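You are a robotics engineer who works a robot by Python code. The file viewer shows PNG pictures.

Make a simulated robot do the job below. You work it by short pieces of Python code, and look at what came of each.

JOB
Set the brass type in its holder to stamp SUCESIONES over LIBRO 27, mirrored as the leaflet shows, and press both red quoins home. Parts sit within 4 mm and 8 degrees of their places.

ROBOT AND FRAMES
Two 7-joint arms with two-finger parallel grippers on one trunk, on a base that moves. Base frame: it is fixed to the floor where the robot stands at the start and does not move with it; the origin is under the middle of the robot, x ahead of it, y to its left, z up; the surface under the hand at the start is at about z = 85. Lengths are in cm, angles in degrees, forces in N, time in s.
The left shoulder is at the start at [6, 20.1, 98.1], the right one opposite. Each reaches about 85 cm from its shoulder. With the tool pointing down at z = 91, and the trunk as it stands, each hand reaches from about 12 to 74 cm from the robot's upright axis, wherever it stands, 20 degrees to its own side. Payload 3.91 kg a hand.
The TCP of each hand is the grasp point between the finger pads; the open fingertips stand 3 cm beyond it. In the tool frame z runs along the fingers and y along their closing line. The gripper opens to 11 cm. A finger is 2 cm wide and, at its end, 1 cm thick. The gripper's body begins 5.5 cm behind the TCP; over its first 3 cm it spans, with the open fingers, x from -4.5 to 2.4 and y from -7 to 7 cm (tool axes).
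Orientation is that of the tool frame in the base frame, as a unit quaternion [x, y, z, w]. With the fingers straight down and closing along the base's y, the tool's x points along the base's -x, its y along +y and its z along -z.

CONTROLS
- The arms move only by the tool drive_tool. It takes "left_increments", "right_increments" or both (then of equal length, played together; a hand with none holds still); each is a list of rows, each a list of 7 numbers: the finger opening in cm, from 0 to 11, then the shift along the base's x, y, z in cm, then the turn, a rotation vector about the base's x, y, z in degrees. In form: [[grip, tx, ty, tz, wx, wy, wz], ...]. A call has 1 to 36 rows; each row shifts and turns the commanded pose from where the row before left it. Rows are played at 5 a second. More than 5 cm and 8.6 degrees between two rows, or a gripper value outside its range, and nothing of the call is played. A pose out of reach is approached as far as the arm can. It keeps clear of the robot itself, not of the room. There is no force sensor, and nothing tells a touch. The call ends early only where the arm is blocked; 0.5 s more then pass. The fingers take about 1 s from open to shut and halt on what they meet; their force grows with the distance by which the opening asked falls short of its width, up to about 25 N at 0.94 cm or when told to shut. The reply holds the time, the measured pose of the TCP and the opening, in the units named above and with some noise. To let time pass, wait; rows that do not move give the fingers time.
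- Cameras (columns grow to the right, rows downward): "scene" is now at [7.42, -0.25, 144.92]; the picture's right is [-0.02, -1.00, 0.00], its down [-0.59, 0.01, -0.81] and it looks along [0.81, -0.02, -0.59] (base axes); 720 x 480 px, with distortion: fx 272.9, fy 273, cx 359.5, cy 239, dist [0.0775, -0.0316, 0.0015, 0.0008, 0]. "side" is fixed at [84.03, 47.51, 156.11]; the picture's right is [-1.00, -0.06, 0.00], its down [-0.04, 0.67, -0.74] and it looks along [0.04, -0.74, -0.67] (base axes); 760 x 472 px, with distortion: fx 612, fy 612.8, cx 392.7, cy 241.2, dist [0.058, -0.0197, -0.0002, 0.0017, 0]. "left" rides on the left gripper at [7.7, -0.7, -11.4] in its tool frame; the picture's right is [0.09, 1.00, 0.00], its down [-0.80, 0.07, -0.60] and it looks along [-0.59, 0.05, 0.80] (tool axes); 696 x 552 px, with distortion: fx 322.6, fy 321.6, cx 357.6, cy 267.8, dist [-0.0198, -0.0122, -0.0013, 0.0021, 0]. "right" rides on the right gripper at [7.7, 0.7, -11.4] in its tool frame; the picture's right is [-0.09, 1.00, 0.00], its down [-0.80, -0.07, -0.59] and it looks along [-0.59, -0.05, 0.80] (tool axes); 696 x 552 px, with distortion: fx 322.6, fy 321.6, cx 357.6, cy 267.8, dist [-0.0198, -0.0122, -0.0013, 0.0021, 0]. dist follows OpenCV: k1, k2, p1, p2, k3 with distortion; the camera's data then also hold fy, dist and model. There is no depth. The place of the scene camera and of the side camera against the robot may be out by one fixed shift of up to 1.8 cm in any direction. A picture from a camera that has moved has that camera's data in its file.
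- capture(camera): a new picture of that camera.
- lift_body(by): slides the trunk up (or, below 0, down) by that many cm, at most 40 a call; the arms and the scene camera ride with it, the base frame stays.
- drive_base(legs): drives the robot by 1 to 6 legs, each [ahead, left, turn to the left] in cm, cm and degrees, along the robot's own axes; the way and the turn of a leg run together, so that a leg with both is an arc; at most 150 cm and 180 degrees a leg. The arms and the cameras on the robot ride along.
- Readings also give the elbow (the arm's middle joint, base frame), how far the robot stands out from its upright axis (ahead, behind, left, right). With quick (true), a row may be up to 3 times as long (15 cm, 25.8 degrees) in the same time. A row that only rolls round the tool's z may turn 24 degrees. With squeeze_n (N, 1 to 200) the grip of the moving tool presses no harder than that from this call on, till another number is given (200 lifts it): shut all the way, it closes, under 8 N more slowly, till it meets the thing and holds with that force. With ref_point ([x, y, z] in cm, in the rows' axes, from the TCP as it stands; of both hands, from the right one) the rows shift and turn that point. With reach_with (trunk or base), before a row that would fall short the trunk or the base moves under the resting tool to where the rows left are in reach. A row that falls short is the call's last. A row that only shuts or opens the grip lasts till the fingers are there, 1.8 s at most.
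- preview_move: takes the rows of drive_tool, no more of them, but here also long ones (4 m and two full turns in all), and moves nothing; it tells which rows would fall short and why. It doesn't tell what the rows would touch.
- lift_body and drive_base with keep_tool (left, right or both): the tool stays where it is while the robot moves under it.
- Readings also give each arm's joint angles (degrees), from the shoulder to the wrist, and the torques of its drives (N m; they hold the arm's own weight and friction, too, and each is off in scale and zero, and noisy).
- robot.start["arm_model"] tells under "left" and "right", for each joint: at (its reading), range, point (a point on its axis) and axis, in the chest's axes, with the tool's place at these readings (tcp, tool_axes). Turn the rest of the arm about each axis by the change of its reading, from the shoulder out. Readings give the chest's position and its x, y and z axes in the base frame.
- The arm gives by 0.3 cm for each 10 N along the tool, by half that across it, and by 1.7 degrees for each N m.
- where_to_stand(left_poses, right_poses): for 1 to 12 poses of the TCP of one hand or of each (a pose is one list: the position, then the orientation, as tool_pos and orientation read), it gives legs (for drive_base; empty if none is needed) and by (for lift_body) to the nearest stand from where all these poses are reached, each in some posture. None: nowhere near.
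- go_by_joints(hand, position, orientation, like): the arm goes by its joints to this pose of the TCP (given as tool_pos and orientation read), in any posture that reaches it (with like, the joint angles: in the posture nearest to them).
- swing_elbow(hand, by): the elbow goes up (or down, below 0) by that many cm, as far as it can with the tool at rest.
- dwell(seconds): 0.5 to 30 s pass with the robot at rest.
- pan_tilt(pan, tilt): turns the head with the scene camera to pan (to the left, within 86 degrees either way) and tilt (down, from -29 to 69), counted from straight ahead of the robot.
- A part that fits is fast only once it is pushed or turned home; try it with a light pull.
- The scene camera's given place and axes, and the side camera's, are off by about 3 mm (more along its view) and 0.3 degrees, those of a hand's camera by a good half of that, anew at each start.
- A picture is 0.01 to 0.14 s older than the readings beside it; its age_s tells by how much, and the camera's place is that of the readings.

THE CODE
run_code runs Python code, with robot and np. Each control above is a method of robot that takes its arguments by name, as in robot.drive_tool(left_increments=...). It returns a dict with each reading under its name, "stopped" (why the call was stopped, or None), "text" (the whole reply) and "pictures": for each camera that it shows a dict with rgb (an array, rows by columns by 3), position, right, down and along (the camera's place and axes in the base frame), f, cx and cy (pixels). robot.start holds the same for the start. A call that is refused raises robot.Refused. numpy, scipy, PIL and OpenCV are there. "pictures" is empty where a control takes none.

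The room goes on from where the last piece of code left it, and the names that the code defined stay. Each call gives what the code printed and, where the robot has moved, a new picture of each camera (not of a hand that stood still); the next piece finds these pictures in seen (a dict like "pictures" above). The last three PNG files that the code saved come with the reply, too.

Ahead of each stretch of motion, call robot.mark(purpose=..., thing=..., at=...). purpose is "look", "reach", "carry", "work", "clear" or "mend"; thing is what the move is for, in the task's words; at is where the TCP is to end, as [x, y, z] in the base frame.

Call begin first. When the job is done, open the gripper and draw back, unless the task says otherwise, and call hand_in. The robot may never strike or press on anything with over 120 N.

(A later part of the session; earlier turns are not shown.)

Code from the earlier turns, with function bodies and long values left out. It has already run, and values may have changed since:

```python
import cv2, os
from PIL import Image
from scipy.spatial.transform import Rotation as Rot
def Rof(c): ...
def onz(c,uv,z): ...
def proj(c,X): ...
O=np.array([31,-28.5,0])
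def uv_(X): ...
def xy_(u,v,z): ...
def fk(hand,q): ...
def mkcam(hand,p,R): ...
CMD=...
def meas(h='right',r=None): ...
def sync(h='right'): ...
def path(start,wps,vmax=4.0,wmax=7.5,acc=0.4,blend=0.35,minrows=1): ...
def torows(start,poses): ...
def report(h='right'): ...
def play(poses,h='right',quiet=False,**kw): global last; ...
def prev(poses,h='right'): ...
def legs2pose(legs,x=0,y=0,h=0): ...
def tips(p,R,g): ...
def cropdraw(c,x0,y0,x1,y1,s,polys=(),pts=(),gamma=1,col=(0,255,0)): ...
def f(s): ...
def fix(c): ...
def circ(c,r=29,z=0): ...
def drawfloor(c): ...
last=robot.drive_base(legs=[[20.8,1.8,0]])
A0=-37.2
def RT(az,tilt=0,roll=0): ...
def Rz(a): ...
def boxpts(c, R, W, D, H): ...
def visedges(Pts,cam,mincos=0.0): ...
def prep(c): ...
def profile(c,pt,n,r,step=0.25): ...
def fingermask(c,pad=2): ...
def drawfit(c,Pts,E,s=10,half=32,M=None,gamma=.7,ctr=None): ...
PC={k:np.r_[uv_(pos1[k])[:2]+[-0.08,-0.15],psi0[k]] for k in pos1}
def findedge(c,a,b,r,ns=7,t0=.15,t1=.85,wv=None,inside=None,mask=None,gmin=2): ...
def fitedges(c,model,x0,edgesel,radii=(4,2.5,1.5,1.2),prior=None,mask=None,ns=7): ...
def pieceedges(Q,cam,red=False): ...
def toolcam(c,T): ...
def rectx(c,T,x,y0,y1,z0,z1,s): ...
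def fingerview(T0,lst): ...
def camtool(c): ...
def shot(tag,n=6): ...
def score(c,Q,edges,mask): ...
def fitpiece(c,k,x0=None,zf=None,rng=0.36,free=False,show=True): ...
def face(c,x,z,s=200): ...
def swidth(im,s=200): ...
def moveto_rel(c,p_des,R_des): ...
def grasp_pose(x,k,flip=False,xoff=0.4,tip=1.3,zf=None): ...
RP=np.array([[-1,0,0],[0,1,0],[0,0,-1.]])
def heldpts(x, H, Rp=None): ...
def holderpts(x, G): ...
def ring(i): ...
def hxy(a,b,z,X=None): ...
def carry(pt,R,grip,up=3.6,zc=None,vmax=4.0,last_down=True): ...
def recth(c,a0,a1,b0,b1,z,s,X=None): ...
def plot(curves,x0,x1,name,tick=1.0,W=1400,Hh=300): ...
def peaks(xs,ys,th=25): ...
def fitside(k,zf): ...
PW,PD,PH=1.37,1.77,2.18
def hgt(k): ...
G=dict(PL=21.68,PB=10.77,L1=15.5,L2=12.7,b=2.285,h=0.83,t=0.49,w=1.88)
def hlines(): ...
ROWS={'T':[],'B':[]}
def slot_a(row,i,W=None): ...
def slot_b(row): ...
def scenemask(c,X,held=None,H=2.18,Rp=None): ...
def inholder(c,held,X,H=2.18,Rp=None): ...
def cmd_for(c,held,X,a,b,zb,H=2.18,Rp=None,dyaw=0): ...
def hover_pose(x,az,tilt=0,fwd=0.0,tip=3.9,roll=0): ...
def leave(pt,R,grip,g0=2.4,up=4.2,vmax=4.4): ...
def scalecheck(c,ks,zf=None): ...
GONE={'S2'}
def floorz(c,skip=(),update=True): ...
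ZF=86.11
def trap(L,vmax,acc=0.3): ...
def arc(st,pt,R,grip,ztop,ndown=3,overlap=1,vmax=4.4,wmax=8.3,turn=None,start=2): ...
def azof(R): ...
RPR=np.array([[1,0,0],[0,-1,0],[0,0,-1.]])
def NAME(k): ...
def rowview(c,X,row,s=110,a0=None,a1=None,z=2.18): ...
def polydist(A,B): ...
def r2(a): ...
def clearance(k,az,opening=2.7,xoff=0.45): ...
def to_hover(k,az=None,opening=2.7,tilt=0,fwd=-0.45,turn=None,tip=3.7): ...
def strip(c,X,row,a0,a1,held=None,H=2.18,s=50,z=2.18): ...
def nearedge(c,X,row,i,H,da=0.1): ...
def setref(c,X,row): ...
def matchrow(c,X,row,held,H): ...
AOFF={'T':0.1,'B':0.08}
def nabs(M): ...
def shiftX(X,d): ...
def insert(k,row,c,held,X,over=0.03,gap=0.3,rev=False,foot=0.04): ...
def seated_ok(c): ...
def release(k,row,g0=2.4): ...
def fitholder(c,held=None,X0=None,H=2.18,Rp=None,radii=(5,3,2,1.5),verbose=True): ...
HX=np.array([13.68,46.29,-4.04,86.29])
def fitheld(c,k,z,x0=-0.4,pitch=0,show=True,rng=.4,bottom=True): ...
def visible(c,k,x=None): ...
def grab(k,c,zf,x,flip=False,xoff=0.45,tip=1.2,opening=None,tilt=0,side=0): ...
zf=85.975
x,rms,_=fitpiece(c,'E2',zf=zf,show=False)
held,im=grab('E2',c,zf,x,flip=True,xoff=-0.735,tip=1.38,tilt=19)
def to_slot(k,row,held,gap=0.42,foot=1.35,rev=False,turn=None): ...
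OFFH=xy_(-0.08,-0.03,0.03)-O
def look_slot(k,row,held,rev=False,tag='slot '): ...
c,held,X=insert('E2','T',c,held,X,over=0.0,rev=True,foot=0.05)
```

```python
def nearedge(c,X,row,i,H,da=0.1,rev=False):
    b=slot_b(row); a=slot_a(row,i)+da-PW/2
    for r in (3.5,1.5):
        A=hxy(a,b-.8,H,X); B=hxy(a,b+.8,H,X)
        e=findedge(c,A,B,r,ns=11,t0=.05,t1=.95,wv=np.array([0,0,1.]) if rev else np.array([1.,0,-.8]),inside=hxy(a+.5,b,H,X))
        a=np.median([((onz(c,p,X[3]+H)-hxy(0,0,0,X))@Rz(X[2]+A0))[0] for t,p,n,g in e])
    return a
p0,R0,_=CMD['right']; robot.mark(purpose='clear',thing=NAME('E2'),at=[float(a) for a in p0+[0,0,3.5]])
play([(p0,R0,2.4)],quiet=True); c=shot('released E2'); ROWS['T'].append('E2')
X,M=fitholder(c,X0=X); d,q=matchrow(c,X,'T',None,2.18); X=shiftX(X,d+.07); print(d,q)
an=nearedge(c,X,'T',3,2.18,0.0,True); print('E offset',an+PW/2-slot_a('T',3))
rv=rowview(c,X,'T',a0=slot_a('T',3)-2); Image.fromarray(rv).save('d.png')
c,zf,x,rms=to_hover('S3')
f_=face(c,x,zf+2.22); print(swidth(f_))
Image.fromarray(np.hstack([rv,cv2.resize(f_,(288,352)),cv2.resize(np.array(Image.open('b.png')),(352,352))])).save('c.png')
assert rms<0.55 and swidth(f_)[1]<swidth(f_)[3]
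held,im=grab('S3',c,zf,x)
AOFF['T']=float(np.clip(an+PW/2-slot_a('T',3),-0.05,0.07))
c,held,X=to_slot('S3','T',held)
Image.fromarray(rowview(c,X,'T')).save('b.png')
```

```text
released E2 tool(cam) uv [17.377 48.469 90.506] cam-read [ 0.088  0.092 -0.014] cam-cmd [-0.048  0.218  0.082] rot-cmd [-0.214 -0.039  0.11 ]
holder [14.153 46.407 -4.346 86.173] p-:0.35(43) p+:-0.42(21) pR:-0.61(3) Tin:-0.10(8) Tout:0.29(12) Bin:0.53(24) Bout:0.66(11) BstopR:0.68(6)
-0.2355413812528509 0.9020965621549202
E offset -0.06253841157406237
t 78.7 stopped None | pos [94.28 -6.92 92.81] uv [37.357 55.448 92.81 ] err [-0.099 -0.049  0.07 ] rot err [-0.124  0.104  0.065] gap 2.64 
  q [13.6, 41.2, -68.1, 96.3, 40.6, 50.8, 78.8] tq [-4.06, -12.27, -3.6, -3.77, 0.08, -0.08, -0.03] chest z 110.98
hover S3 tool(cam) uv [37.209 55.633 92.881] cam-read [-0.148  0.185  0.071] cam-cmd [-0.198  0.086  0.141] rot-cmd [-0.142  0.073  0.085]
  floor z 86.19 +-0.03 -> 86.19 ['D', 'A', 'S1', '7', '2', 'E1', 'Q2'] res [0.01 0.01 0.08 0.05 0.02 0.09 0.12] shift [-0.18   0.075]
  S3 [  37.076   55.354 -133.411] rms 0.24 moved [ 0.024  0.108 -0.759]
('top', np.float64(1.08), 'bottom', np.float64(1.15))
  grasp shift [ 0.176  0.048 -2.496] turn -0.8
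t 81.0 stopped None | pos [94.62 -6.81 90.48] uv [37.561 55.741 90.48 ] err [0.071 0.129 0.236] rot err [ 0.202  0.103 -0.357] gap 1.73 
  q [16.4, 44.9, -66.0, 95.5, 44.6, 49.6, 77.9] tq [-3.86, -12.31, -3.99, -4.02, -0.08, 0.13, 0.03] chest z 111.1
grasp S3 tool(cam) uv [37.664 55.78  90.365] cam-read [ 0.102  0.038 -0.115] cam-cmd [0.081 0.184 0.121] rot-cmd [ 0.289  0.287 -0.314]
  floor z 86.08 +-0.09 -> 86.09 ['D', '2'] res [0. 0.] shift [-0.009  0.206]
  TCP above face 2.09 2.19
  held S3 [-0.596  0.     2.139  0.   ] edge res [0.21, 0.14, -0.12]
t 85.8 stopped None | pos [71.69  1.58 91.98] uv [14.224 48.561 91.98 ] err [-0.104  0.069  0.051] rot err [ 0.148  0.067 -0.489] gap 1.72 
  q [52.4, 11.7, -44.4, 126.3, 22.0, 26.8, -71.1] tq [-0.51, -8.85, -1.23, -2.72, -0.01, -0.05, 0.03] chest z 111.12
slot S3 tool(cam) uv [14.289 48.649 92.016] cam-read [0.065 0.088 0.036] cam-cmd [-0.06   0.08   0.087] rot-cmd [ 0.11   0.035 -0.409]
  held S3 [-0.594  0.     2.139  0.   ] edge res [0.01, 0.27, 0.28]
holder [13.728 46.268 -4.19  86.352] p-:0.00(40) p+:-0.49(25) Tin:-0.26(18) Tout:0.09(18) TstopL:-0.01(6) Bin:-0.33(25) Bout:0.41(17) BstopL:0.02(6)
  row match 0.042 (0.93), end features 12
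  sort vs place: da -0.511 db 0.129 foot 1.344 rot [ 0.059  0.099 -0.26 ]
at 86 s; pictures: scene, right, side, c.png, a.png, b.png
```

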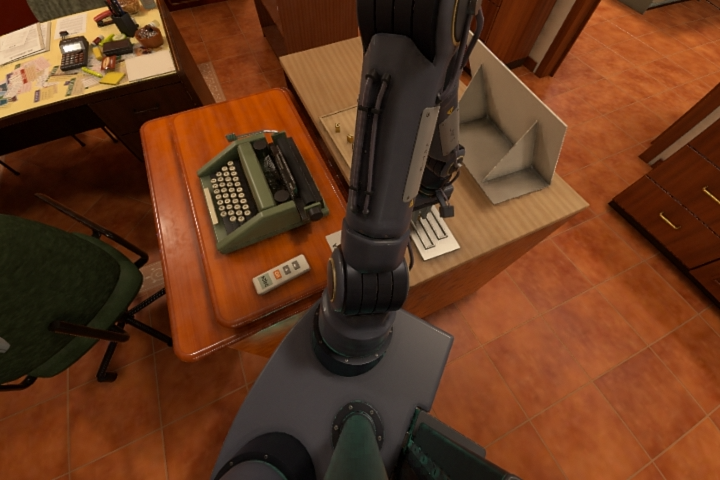

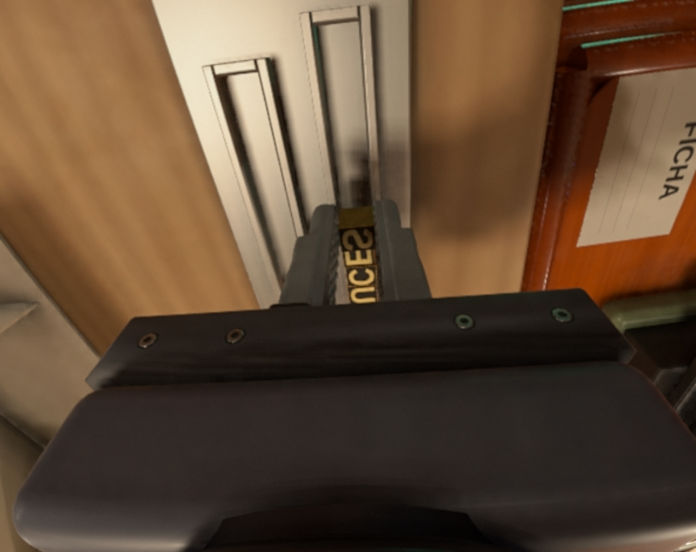

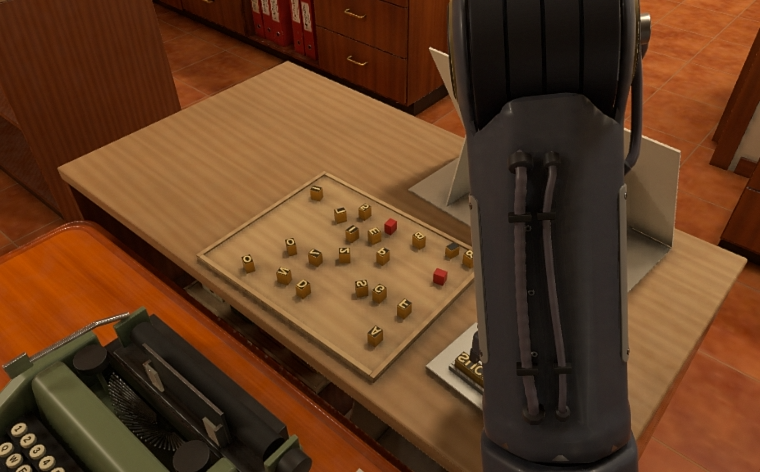

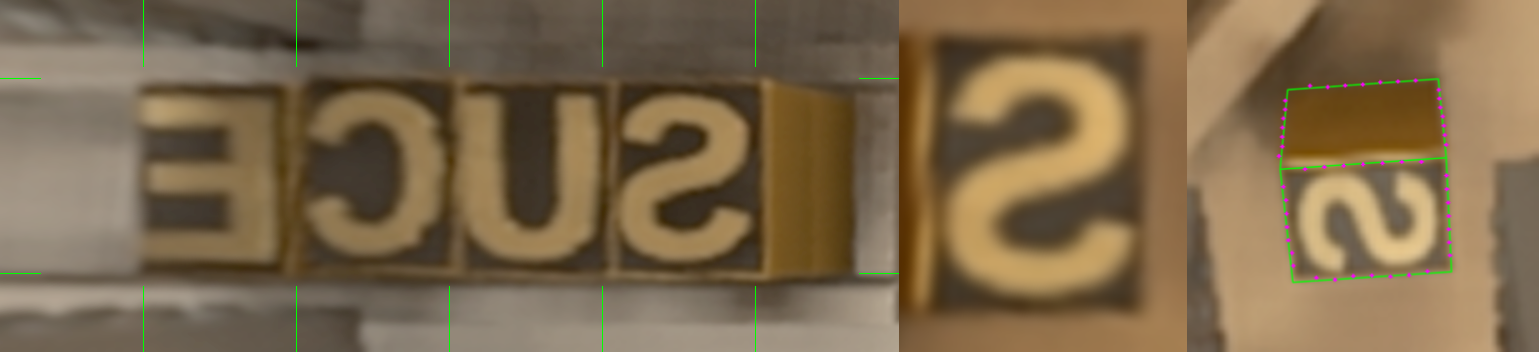

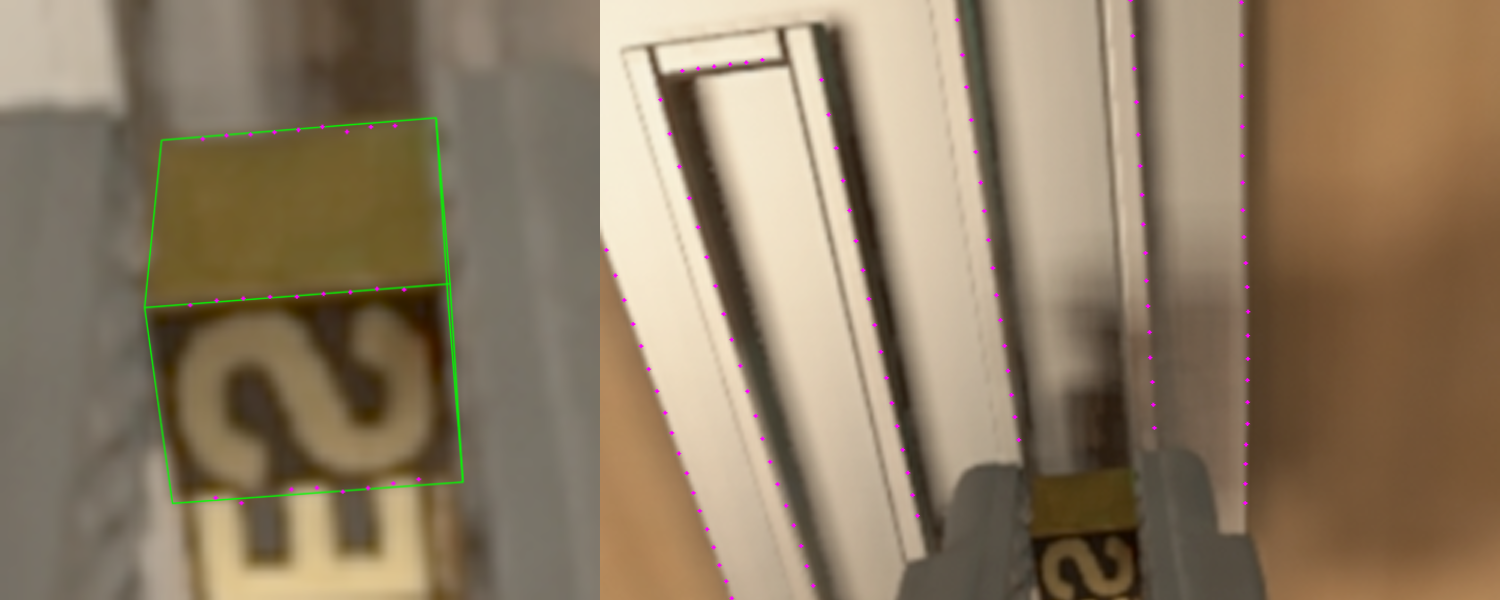

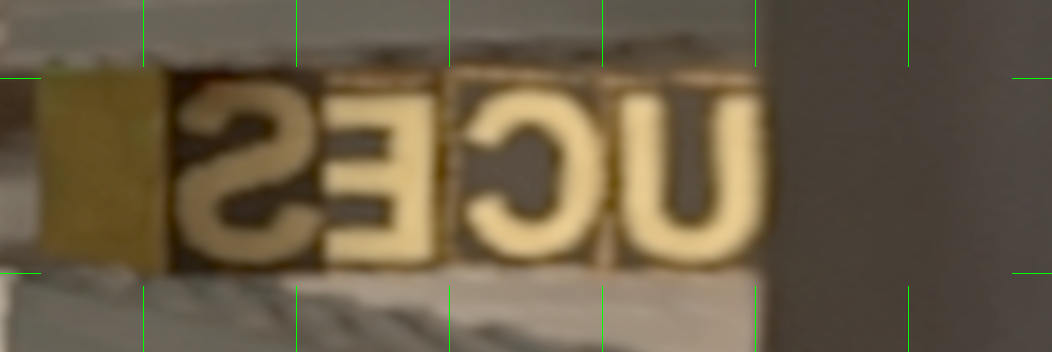

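```python
AOFF['T']=0.05; c['dev'][0]-=0.1
def insert(k,row,c,held,X,over=0.03,gap=None,rev=False,foot=0.04):
    H=hgt(k); i=len(ROWS[row]); a=slot_a(row,i)+AOFF[row]; b=slot_b(row); Rp=RPR if rev else RP
    gap=float(np.clip(-c['dev'][0],0.25,0.5)) if gap is None else gap; f0=min(1.2,max(c['dev'][2]-.08,1.05))
    way=[(a-gap,f0),(a-gap,0.93),(a-gap*.9,0.55),(a-gap*.75,0.15),(a-gap*.3,foot+.03),(a+over,foot)]
    play([(*cmd_for(c,held,X,aa,b,zb,H,Rp),0.0) for aa,zb in way])
    c2,h2,X2=look_slot(k,row,held,rev,'seated ')
    Image.fromarray(rowview(c2,X2,row,z=H)).save('b.png')
    return c2,h2,X2
c,held,X=insert('S3','T',c,held,X,over=0.04)
assert seated_ok(c)
c,X=release('S3','T')
```

```text
t 87.6 stopped None | pos [72.04  1.17 90.67] uv [14.751 48.446 90.67 ] err [-0.154  0.184  0.047] rot err [ 0.003  0.075 -0.239] gap 1.72 
  q [55.1, 14.8, -41.3, 125.5, 26.4, 25.2, -74.5] tq [-0.82, -10.32, -0.76, -3.56, 0.2, -0.25, -0.04] chest z 111.12
seated S3 tool(cam) uv [14.829 48.444 90.642] cam-read [ 0.078 -0.002 -0.028] cam-cmd [-0.156  0.052  0.018] rot-cmd [ 0.068  0.063 -0.221]
  held S3 [-0.608  0.     2.139  0.   ] edge res [-0.11, None, 0.41]
holder [13.668 46.247 -4.18  86.272] p-:0.12(38) p+:-0.44(23) Tin:-0.24(18) Tout:0.13(17) Bin:-0.17(22) Bout:0.50(17) BstopL:-0.00(6)
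  row match 0.069 (0.92), end features 6
  sort vs place: da -0.009 db -0.009 foot 0.051 rot [-0.05  -0.007  0.179]
released S3 tool(cam) uv [14.993 48.47  90.745] cam-read [0.13  0.04  0.095] cam-cmd [0.008 0.078 0.122] rot-cmd [ 0.198  0.208 -0.16 ]
holder [13.677 46.286 -4.099 86.352] p-:0.16(38) p+:-0.38(23) Tin:-0.28(18) Tout:0.12(15) Bin:-0.08(20) Bout:0.48(17) BstopL:-0.00(6)
  row match 0.041 (0.94), end features 6
  row end: sort 4 is 0.046 right of its nominal place
at 88 s; pictures: scene, right, side, a.png, b.png, c.png
```

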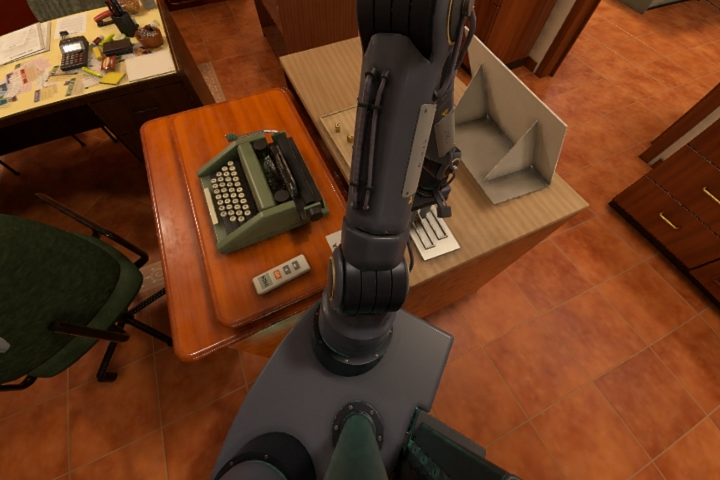

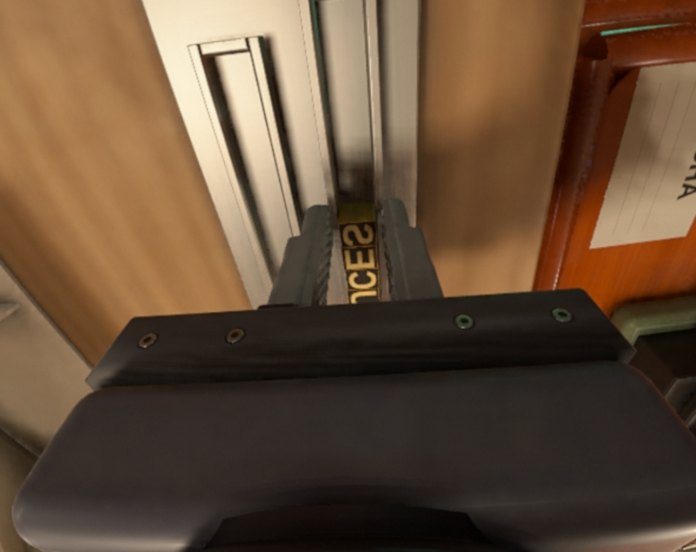

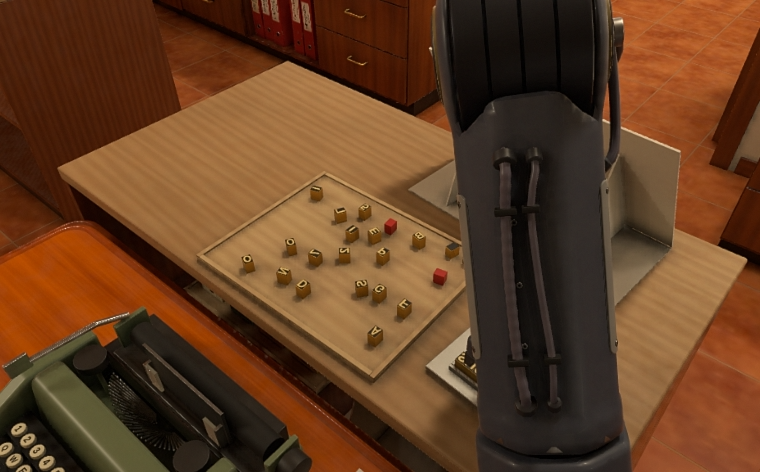

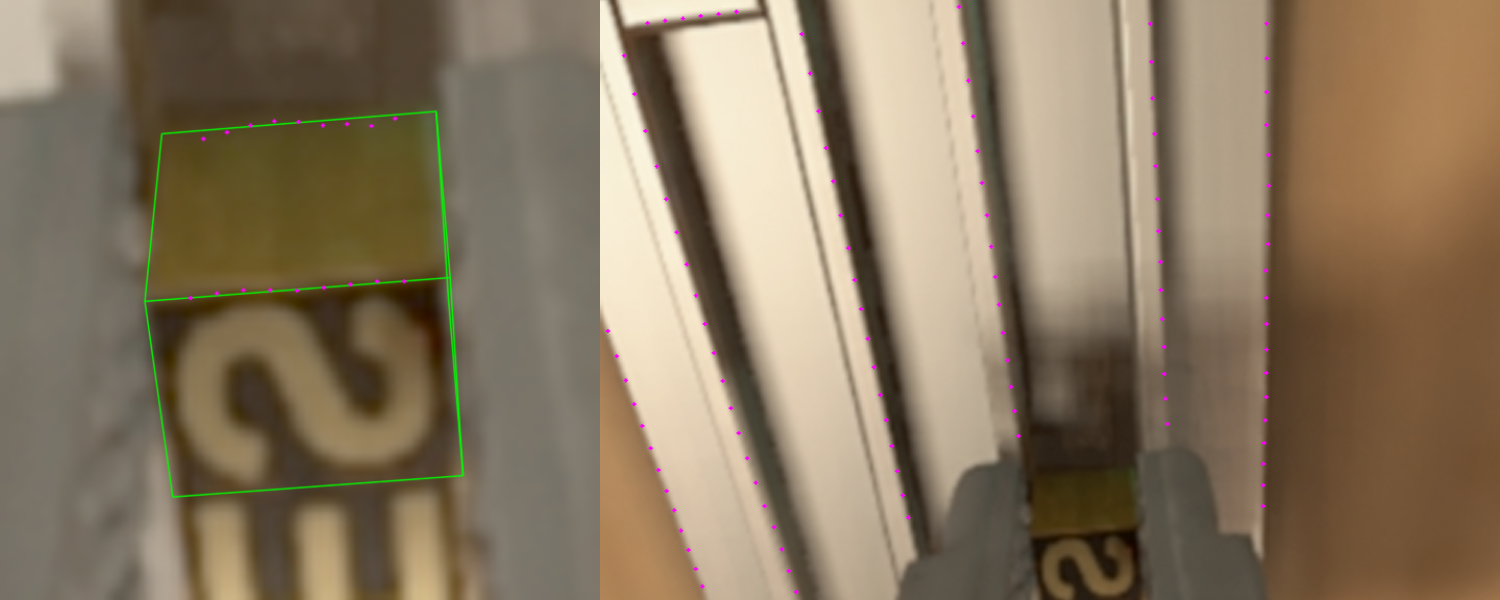

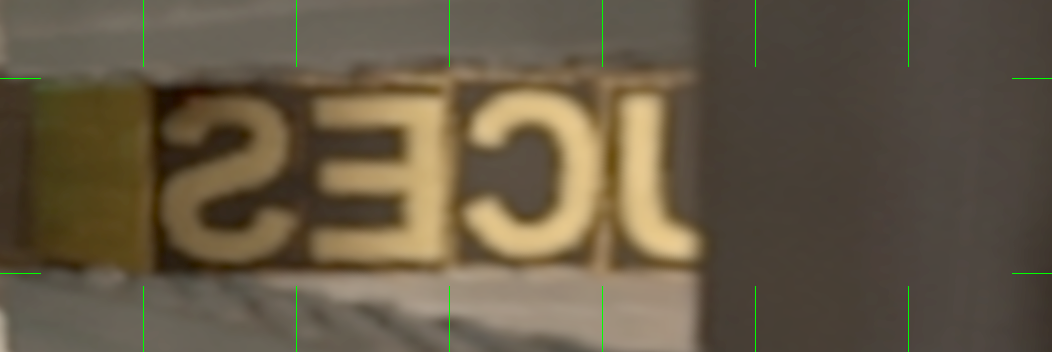

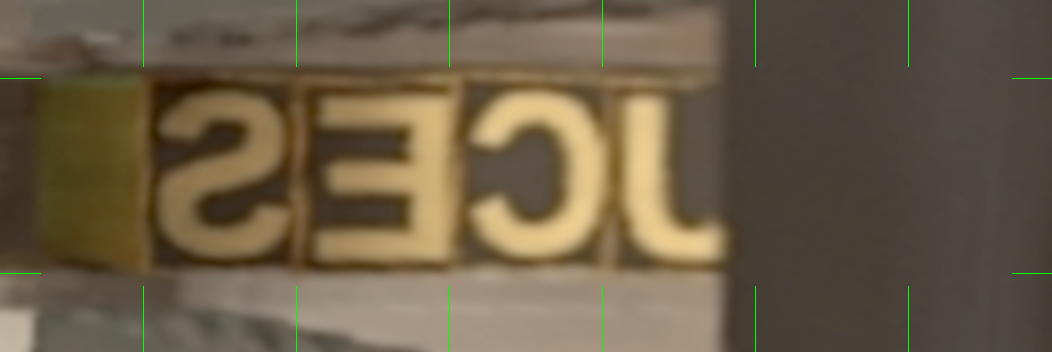

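```python
def cycle(k,row,az=None,flip=False,opening=2.7,xoff=0.45,tip=1.2,side=0,over=0.04,turn=None):
    c,zf,x,rms=to_hover(k,az=(PC[k][2]+(180 if flip else 0)),opening=opening,fwd=-xoff); hv=np.array(Image.open('b.png'))
    print('  clearance',clearance(k,x[2]+(180 if flip else 0),opening,xoff))
    assert rms<0.6,'fit'
    held,im=grab(k,c,zf,x,flip=flip,xoff=xoff,tip=tip,side=side)
    Image.fromarray(np.hstack([hv,cv2.resize(im,(350,350))])).save('d.png')
    assert held[0]<-0.27,'fingers would stand out'
    c,held,X=to_slot(k,row,held,turn=turn)
    assert abs(c['dev'][1])<0.5 and -0.9<c['dev'][0]<-0.1 and np.abs(c['rot']).max()<2
    c,held,X=insert(k,row,c,held,X,over=over)
    globals().update(c=c,held=held,X=X)
    assert seated_ok(c),'seat'
    release(k,row)
    a=np.array(Image.open('c.png')); d=np.array(Image.open('d.png')); out=np.zeros((702,max(a.shape[1],700),3),np.uint8); out[:350,:700]=d; out[350:,:a.shape[1]]=a
    for n in 'abcd': os.remove(n+'.png')
    Image.fromarray(out).save('e.png')
cycle('I2','T')
```

```text
t 91.5 stopped None | pos [ 94.17 -28.22  92.78] uv [50.148 38.416 92.78 ] err [-0.041  0.085  0.04 ] rot err [ 0.108 -0.038 -0.431] gap 2.63 
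  q [60.0, 57.6, -37.3, 29.1, 26.8, 78.7, -37.8] tq [-3.26, -21.57, -1.61, -5.61, 0.03, -0.06, -0.06] chest z 111.09
hover I2 tool(cam) uv [50.189 38.466 92.714] cam-read [ 0.041  0.05  -0.066] cam-cmd [-0.043  0.093 -0.026] rot-cmd [ 0.224 -0.058 -0.458]
  floor z 86.04 +-0.03 -> 86.05 ['P', 'E1', '2', 'Q2', '7', 'D', 'O1', 'N'] res [0.04 0.06 0.03 0.04 0.03 0.02 0.01 0.02] shift [-0.264 -0.132]
  I2 [50.415 38.577 -0.992] rms 0.39 moved [-0.216  0.187  0.638]
  clearance [('E1', np.float64(0.71))]
  grasp shift [-0.223  0.119 -2.467] turn 1.1
t 94.2 stopped None | pos [ 94.07 -27.96  90.21] uv [49.911 38.562 90.21 ] err [-0.035  0.116 -0.063] rot err [ 0.408  0.125 -0.187] gap 1.76 
  q [60.0, 58.8, -36.7, 31.2, 26.6, 75.5, -39.6] tq [-2.62, -20.42, -1.53, -5.82, 0.02, 0.02, 0.02] chest z 111.09
grasp I2 tool(cam) uv [49.97  38.451 90.329] cam-read [ 0.059 -0.111  0.119] cam-cmd [-0.039 -0.04   0.056] rot-cmd [ 0.335  0.054 -0.274]
  floor z 86.03 +-0.03 -> 86.04 ['P', 'E1', '2', 'Q2', '7', 'D', 'N'] res [0.05 0.05 0.02 0.03 0.03 0.02 0.03] shift [-0.249 -0.277]
  TCP above face 2.11 1.92
  held I2 [-0.418  0.     2.015  0.   ] edge res [0.24, 0.73, 0.31]
t 97.7 stopped None | pos [70.96  2.42 91.84] uv [13.135 48.788 91.84 ] err [0.005 0.173 0.035] rot err [-0.174  0.188 -0.234] gap 1.75 
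  q [52.7, 11.3, -45.7, 127.9, 23.5, 25.8, -74.4] tq [-0.23, -8.01, -0.98, -2.62, 0.05, -0.06, -0.06] chest z 111.16
slot I2 tool(cam) uv [13.123 48.803 91.889] cam-read [-0.013  0.014  0.049] cam-cmd [-0.113  0.155  0.084] rot-cmd [-0.007  0.231 -0.174]
  held I2 [-0.435  0.     2.015  0.   ] edge res [0.1, 1.06, 0.45]
holder [13.704 46.303 -4.185 86.241] p-:-0.01(41) p+:-0.27(24) Tin:-0.29(15) Tout:0.09(14) TstopL:0.05(6) Bin:-0.36(22) Bout:0.40(15) BstopL:-0.07(6)
  row match 0.020 (0.98), end features 12
  sort vs place: da -0.504 db 0.160 foot 1.452 rot [-0.158  0.169 -0.029]
t 99.2 stopped None | pos [71.04  1.97 90.47] uv [13.471 48.478 90.47 ] err [-0.209  0.203  0.078] rot err [ 0.397  0.325 -0.262] gap 1.76 
  q [56.6, 14.8, -42.0, 126.8, 29.2, 24.9, -79.0] tq [-1.36, -8.45, -0.73, -2.79, 0.18, -0.23, 0.0] chest z 111.17
seated I2 tool(cam) uv [13.588 48.574 90.56 ] cam-read [0.117 0.095 0.09 ] cam-cmd [-0.173  0.131  0.169] rot-cmd [ 0.248  0.173 -0.265]
  held I2 [-0.424  0.     2.015  0.   ] edge res [0.34, 1.39, 0.12]
holder [13.738 46.284 -4.215 86.279] p-:0.06(38) p+:-0.35(22) Tin:-0.30(15) Tout:0.05(15) TstopL:0.10(6) Bin:-0.21(18) Bout:0.42(14) BstopL:-0.11(6)
  row match 0.032 (0.96), end features 12
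  sort vs place: da -0.081 db -0.005 foot 0.086 rot [ 0.229  0.124 -0.061]
released I2 tool(cam) uv [13.678 48.502 90.486] cam-read [-0.01  -0.053 -0.024] cam-cmd [-0.082  0.059  0.095] rot-cmd [ 0.103  0.265 -0.294]
holder [13.648 46.23  -4.196 86.308] p-:0.07(37) p+:-0.46(23) Tin:-0.24(15) Tout:0.13(13) TstopL:-0.01(6) Bin:-0.13(18) Bout:0.50(14) BstopL:0.00(6)
  row match 0.021 (0.97), end features 12
  row end: sort 5 is 0.081 right of its nominal place
at 100 s; pictures: scene, right, side, e.png
```

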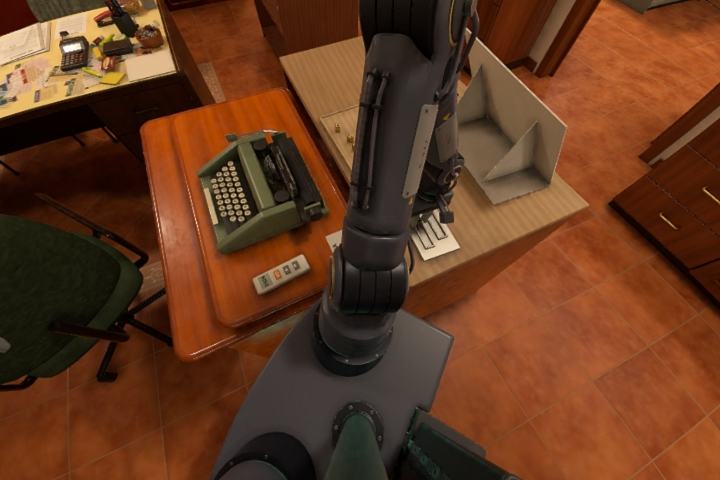

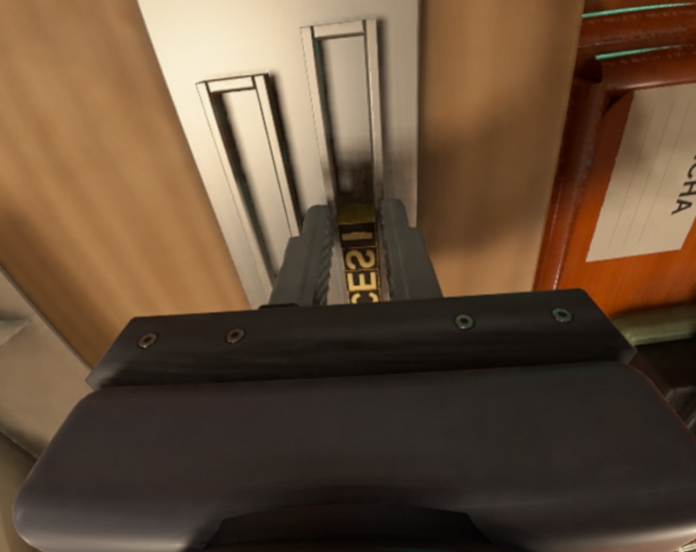

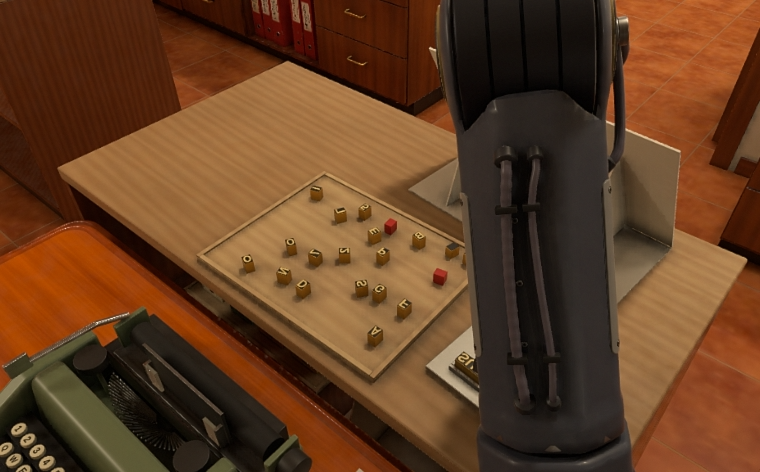

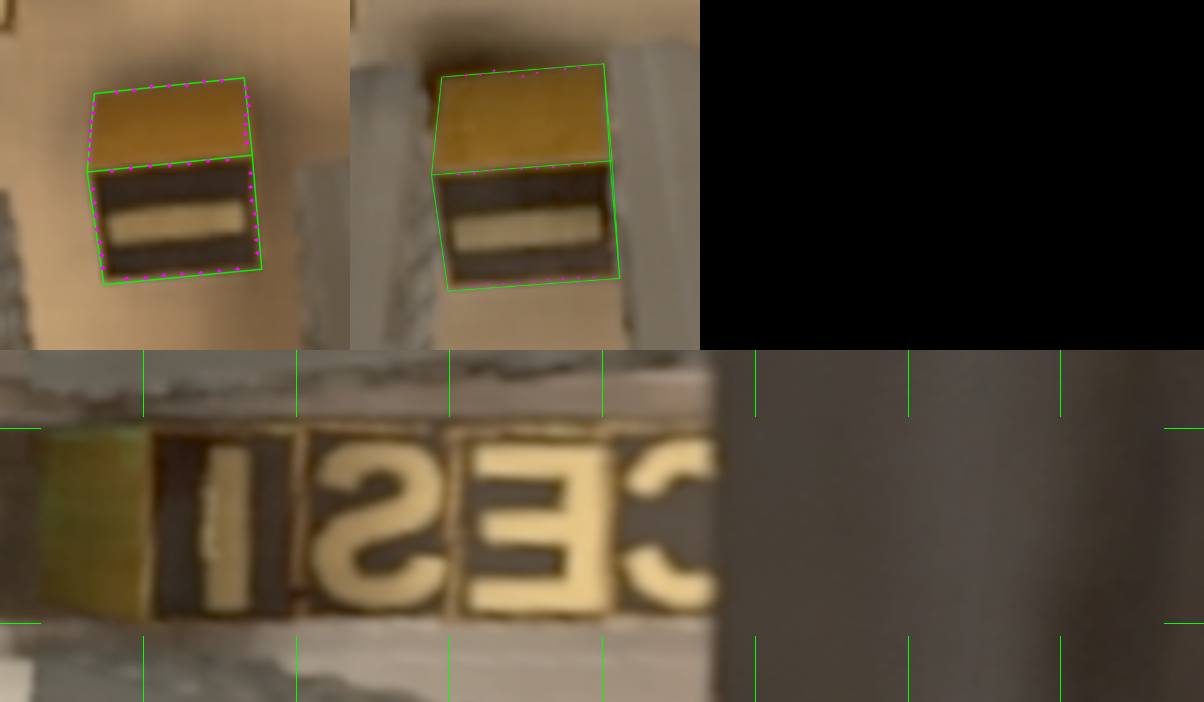

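```python
OFFH=xy_(-0.08,0.1,0.08)-O
print(PC['O1'],PC['O2'],PC['N'])
cycle('O1','T')
```

```text
[55.876 47.418 60.396] [58.34  54.469 69.444] [ 51.716  52.654 -69.212]
t 103.9 stopped None | pos [103.73 -24.66  92.82] uv [55.61  47.031 92.82 ] err [-0.054  0.084  0.08 ] rot err [-0.069  0.337 -0.351] gap 2.67 
  q [54.0, 60.0, -26.4, 23.7, 14.1, 80.3, -87.0] tq [-4.54, -21.62, -0.93, -6.15, 0.02, -0.06, 0.01] chest z 111.05
hover O1 tool(cam) uv [55.714 46.948 92.879] cam-read [ 0.104 -0.083  0.059] cam-cmd [ 0.01  -0.049  0.139] rot-cmd [ 0.102  0.354 -0.218]
  floor z 86.18 +-0.03 -> 86.17 ['2', '7', 'N', 'D', 'I1'] res [0.02 0.02 0.01 0.01 0.01] shift [-0.065 -0.264]
  O1 [55.976 47.245 61.682] rms 0.31 moved [ 0.1   -0.173  1.286]
  clearance []
  grasp shift [ 0.049 -0.1   -2.505] turn 1.5
t 106.2 stopped None | pos [103.81 -24.73  90.16] uv [55.716 47.024 90.16 ] err [ 0.047  0.123 -0.075] rot err [0.142 0.132 0.01 ] gap 1.75 
  q [54.6, 62.0, -25.6, 24.3, 14.2, 77.4, -89.0] tq [-3.75, -21.08, -0.66, -6.53, 0.04, -0.01, 0.02] chest z 111.04
grasp O1 tool(cam) uv [55.809 46.928 90.292] cam-read [ 0.093 -0.096  0.132] cam-cmd [0.056 0.031 0.056] rot-cmd [0.054 0.174 0.032]
  floor z 86.15 +-0.03 -> 86.15 ['2', '7', 'N', 'D', 'I1'] res [0.02 0.03 0.02 0.01 0.  ] shift [-0.049 -0.241]
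  TCP above face 1.96 1.86
  held O1 [-0.361  0.     1.915  0.   ] edge res [0.07, 0.38, 0.09]
t 110.0 stopped None | pos [69.83  3.08 91.73] uv [11.836 48.631 91.73 ] err [-0.07   0.081  0.075] rot err [0.148 0.067 0.128] gap 1.75 
  q [53.4, 11.2, -47.6, 128.8, 26.5, 25.9, -79.8] tq [-0.14, -8.62, -1.29, -3.01, -0.02, -0.06, -0.03] chest z 111.11
slot O1 tool(cam) uv [11.988 48.618 91.861] cam-read [ 0.152 -0.013  0.131] cam-cmd [0.047 0.008 0.207] rot-cmd [0.136 0.165 0.04 ]
  held O1 [-0.36   0.     1.915  0.   ] edge res [-0.21, -1.36, -0.07]
holder [13.804 46.255 -4.093 86.406] p-:-0.05(38) p+:-0.24(24) pL:-0.10(16) Tin:-0.24(12) Tout:0.16(11) TstopL:0.00(6) Bin:-0.30(19) Bout:0.46(12) BstopL:0.15(6)
  row match 0.020 (0.96), end features 28
  sort vs place: da -0.444 db -0.057 foot 1.359 rot [-0.007  0.214  0.093]
t 111.5 stopped None | pos [69.99  2.94 90.43] uv [12.048 48.616 90.43 ] err [-0.306  0.212  0.096] rot err [0.324 0.339 0.221] gap 1.75 
  q [56.6, 14.1, -44.1, 128.6, 31.6, 24.2, -83.8] tq [-0.64, -8.26, -0.84, -2.26, 0.13, -0.13, 0.04] chest z 111.11
seated O1 tool(cam) uv [12.097 48.713 90.528] cam-read [0.049 0.097 0.098] cam-cmd [-0.324  0.08   0.194] rot-cmd [0.119 0.316 0.146]
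  held O1 [-0.346  0.     1.915  0.   ] edge res [0.14, 1.07, -0.11]
holder [13.58  46.316 -4.106 86.321] p-:-0.11(37) p+:-0.31(22) pL:0.99(7) Tin:-0.31(12) Tout:0.03(11) TstopL:0.29(6) Bin:-0.31(17) Bout:0.48(11) BstopL:0.29(6)
  row match 0.024 (0.96), end features 19
  sort vs place: da -0.129 db -0.003 foot 0.112 rot [-0.113  0.102  0.119]
Traceback (most recent call last):
  File "code55", line 4, in <module>
    cycle('O1','T')
    ~~~~~^^^^^^^^^^
  File "code54", line 13, in cycle
    assert seated_ok(c),'seat'
           ~~~~~~~~~^^^
AssertionError: seat
at 112 s; pictures: scene, right, side, d.png, a.png, b.png
```

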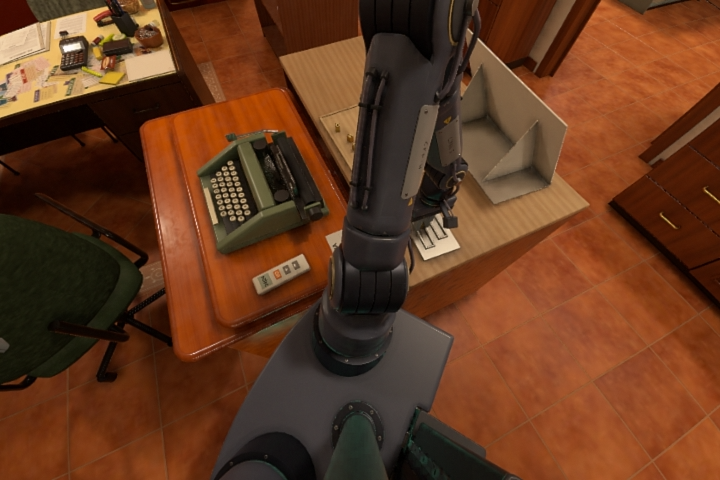

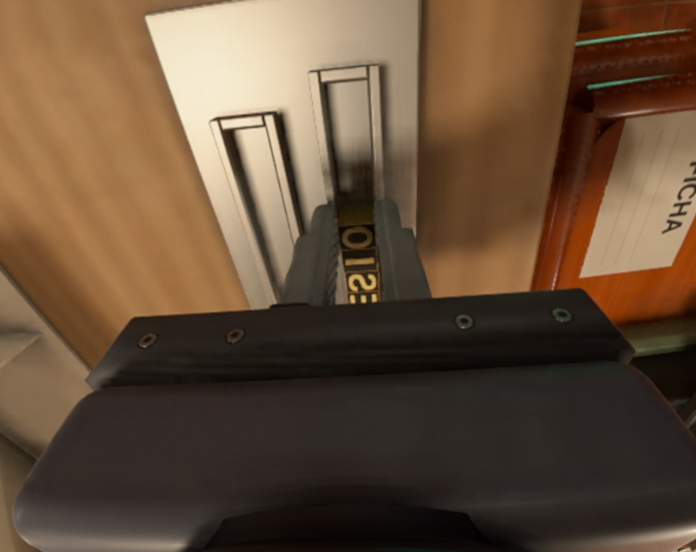

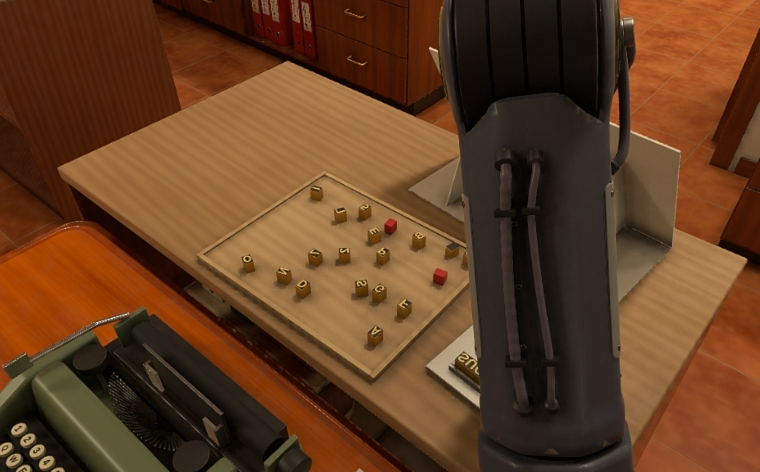

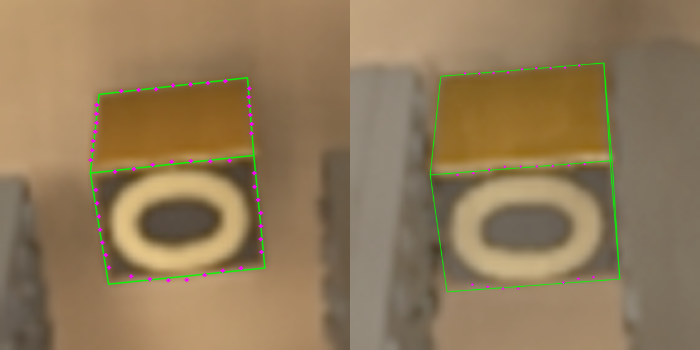

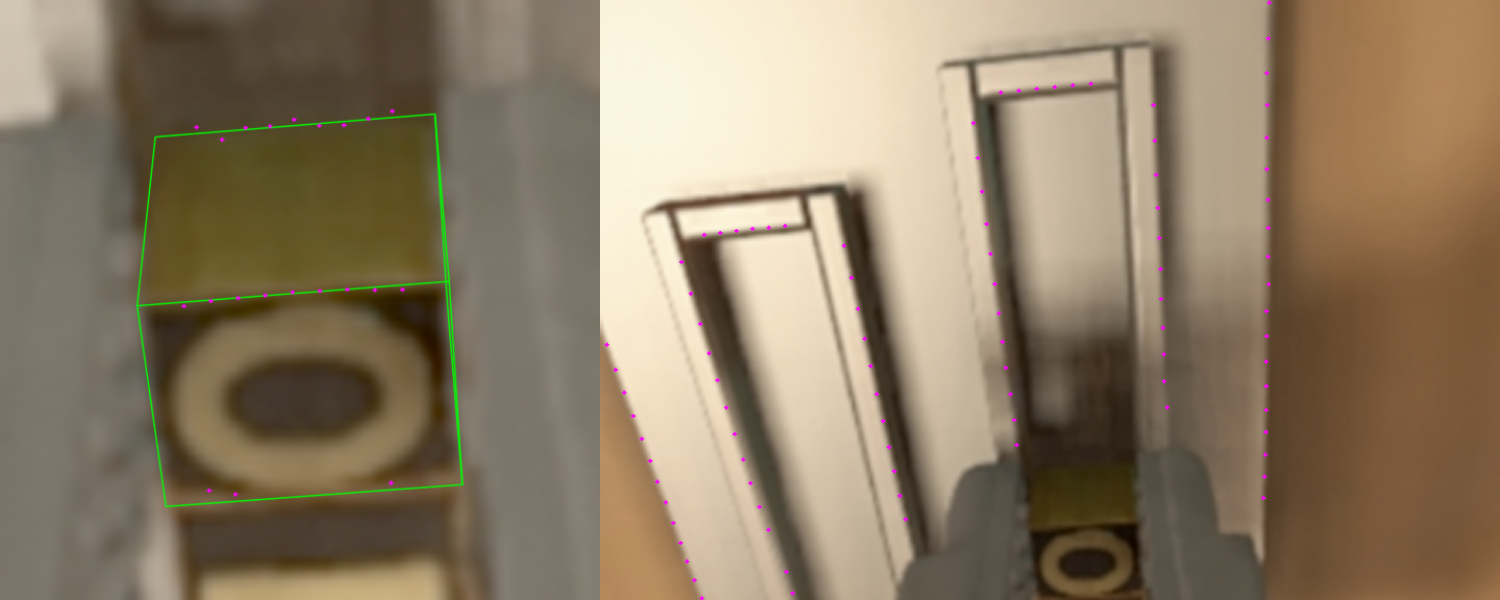

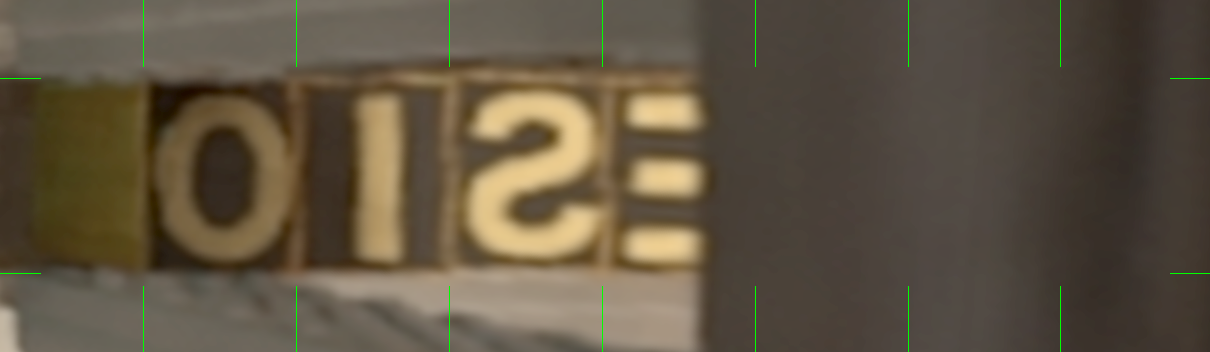

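```python
release('O1','T'); rvO=np.array(Image.open('c.png'))
_fitheld=fitheld
ZB=0.05
def grab(k,c,zf,x,flip=False,xoff=0.45,tip=1.2,opening=None,tilt=0,side=0,gaps=(1.6,1.9)):
    az=x[2]+(180 if flip else 0); pg,Rg=hover_pose(x,az,tilt,-xoff,tip+zf-ZF); pg=pg+side*Rg[:,1]
    pc,Rc=moveto_rel(c,pg,Rg); g=CMD['right'][2] if opening is None else opening
    p0,R0,_=CMD['right']; d=pc-p0; print('  grasp shift',uv_(pc)-uv_(p0),'turn',round((azof(Rc)-azof(R0)+180)%360-180,1))
    ps=[(p0+d*[.7,.7,.15],Rot.from_rotvec(.7*Rot.from_matrix(Rc@R0.T).as_rotvec()).as_matrix()@R0,g),(p0+d*[1,1,.52],Rc,g),(p0+d*[1,1,.87],Rc,g),(pc,Rc,g),(pc,Rc,0.0)]
    play(ps); GONE.add(k)
    g_=shot('grasp '+k)
    assert gaps[0]<last['right_finger_gap']<gaps[1],'gap'
    zg=floorz(g_,update=False); h2=(c['p'][2]-zf-hgt(k))+(g_['p_read'][2]-c['p_read'][2]); h=h2 if zg==ZF else g_['p'][2]-zg-hgt(k)
    print('  TCP above face',round(h,2),round(h2,2))
    t0=Rg.T@(np.r_[xy_(x[0],x[1],0)[:2],pg[2]-(h+h2)/2-ZB]-pg)
    return fitheld(g_,k,t0[2],t0[0],tilt)
def seated_ok(c): d=c['dev']; return -0.14<d[0]<0.1 and abs(d[1])<0.1 and -0.15<d[2]<0.17
print(AOFF); AOFF['T']=.5*(AOFF['T']+0.035)
cycle('N','T',over=0.01)
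Image.fromarray(rvO).save('f.png')
```

```text
released O1 tool(cam) uv [12.434 48.717 90.452] cam-read [ 0.244  0.106 -0.008] cam-cmd [0.014 0.084 0.118] rot-cmd [-0.344  0.12   0.162]
holder [13.817 46.226 -4.176 86.259] p-:-0.01(37) p+:-0.30(22) pL:1.34(5) Tin:-0.27(12) Tout:0.11(10) TstopL:0.22(6) Bin:-0.21(15) Bout:0.43(12) BstopL:0.01(6)
  row match 0.022 (0.96), end features 17
  row end: sort 6 is 0.046 right of its nominal place
{'T': np.float64(0.04560570553692034), 'B': 0.08}
t 116.0 stopped None | pos [104.19 -17.28  92.69] uv [51.514 53.188 92.69 ] err [-0.001  0.279 -0.05 ] rot err [ 0.115  0.229 -0.128] gap 2.64 
  q [32.5, 53.5, -55.1, 55.4, 35.7, 68.3, 33.0] tq [-4.77, -18.57, -3.28, -4.82, -0.02, -0.06, -0.05] chest z 111.01
hover N tool(cam) uv [51.449 53.041 92.673] cam-read [-0.065 -0.147 -0.017] cam-cmd [-0.235  0.075 -0.067] rot-cmd [ 0.039  0.163 -0.015]
  floor z 86.11 +-0.03 -> 86.11 ['D', 'O2', 'S1', 'G', 'F'] res [0.03 0.01 0.06 0.01 0.02] shift [-0.285  0.006]
  N [ 51.66   52.747 -69.919] rms 0.38 moved [-0.133  0.172 -0.575]
  clearance [('D', np.float64(0.71))]
  grasp shift [ 0.056  0.129 -2.363] turn -0.6
t 118.0 stopped None | pos [104.13 -17.22  90.33] uv [51.43  53.199 90.33 ] err [-0.184  0.27  -0.047] rot err [ 0.084 -0.09   0.019] gap 1.74 
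  q [33.6, 55.4, -53.7, 55.8, 36.7, 65.8, 32.9] tq [-4.86, -17.5, -3.28, -5.15, -0.07, 0.2, 0.03] chest z 111.01
grasp N tool(cam) uv [51.522 53.172 90.47 ] cam-read [ 0.092 -0.027  0.14 ] cam-cmd [-0.218  0.077  0.093] rot-cmd [ 0.195 -0.046  0.011]
  floor z 86.25 +-0.03 -> 86.24 ['D', 'O2', 'S1', 'G', 'F'] res [0.03 0.02 0.06 0.02 0.03] shift [-0.296 -0.03 ]
  TCP above face 2.05 2.02
  held N [-0.348  0.     2.088  0.   ] edge res [-0.79, -0.13, 0.39]
t 121.8 stopped None | pos [68.67  4.08 91.95] uv [10.307 48.726 91.95 ] err [-0.164  0.146  0.122] rot err [0.336 0.241 0.128] gap 1.75 
  q [52.2, 10.8, -51.7, 130.4, 29.1, 26.0, -85.0] tq [-0.59, -8.36, -1.52, -2.46, -0.06, -0.07, 0.04] chest z 111.05
slot N tool(cam) uv [10.351 48.796 91.899] cam-read [ 0.044  0.069 -0.051] cam-cmd [-0.175  0.086  0.072] rot-cmd [0.409 0.226 0.002]
  held N [-0.348  0.     2.088  0.   ] edge res [-0.28, 0.06, 0.4]
holder [13.62  46.341 -4.016 86.365] p-:-0.01(35) p+:-0.09(21) pL:0.06(24) Tin:-0.19(9) Tout:0.35(9) TstopL:-0.45(6) Bin:-0.37(15) Bout:0.49(9) BstopL:0.13(6)
  row match 0.017 (0.90), end features 36
  sort vs place: da -0.483 db -0.060 foot 1.264 rot [ 0.158  0.44  -0.022]
t 123.4 stopped None | pos [69.15  3.81 90.57] uv [10.853 48.801 90.57 ] err [-0.086  0.142 -0.031] rot err [ 0.127  0.455 -0.003] gap 1.75 
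  q [55.5, 13.3, -47.7, 130.5, 35.1, 24.0, -89.5] tq [-1.03, -8.69, -1.05, -3.2, 0.13, 0.23, 0.02] chest z 111.05
seated N tool(cam) uv [10.833 48.813 90.832] cam-read [-0.02   0.011  0.262] cam-cmd [-0.174  0.072  0.231] rot-cmd [0.245 0.274 0.06 ]
  held N [-0.483  0.     2.088  0.   ] edge res [1.07, 0.22, 0.44]
holder [13.626 46.3   -3.78  86.44 ] p-:0.05(34) p+:-0.26(21) pL:0.05(24) Tin:-0.10(9) Tout:0.29(9) TstopL:-0.72(6) Bin:-0.51(17) Bout:0.53(9) BstopL:0.05(6)
  row match 0.052 (0.90), end features 36
  sort vs place: da 0.116 db 0.032 foot 0.125 rot [-0.154 -0.072 -0.177]
Traceback (most recent call last):
  File "code56", line 19, in <module>
    cycle('N','T',over=0.01)
    ~~~~~^^^^^^^^^^^^^^^^^^^
  File "code54", line 13, in cycle
    assert seated_ok(c),'seat'
           ~~~~~~~~~^^^
AssertionError: seat
at 123 s; pictures: scene, right, side, d.png, a.png, b.png
```

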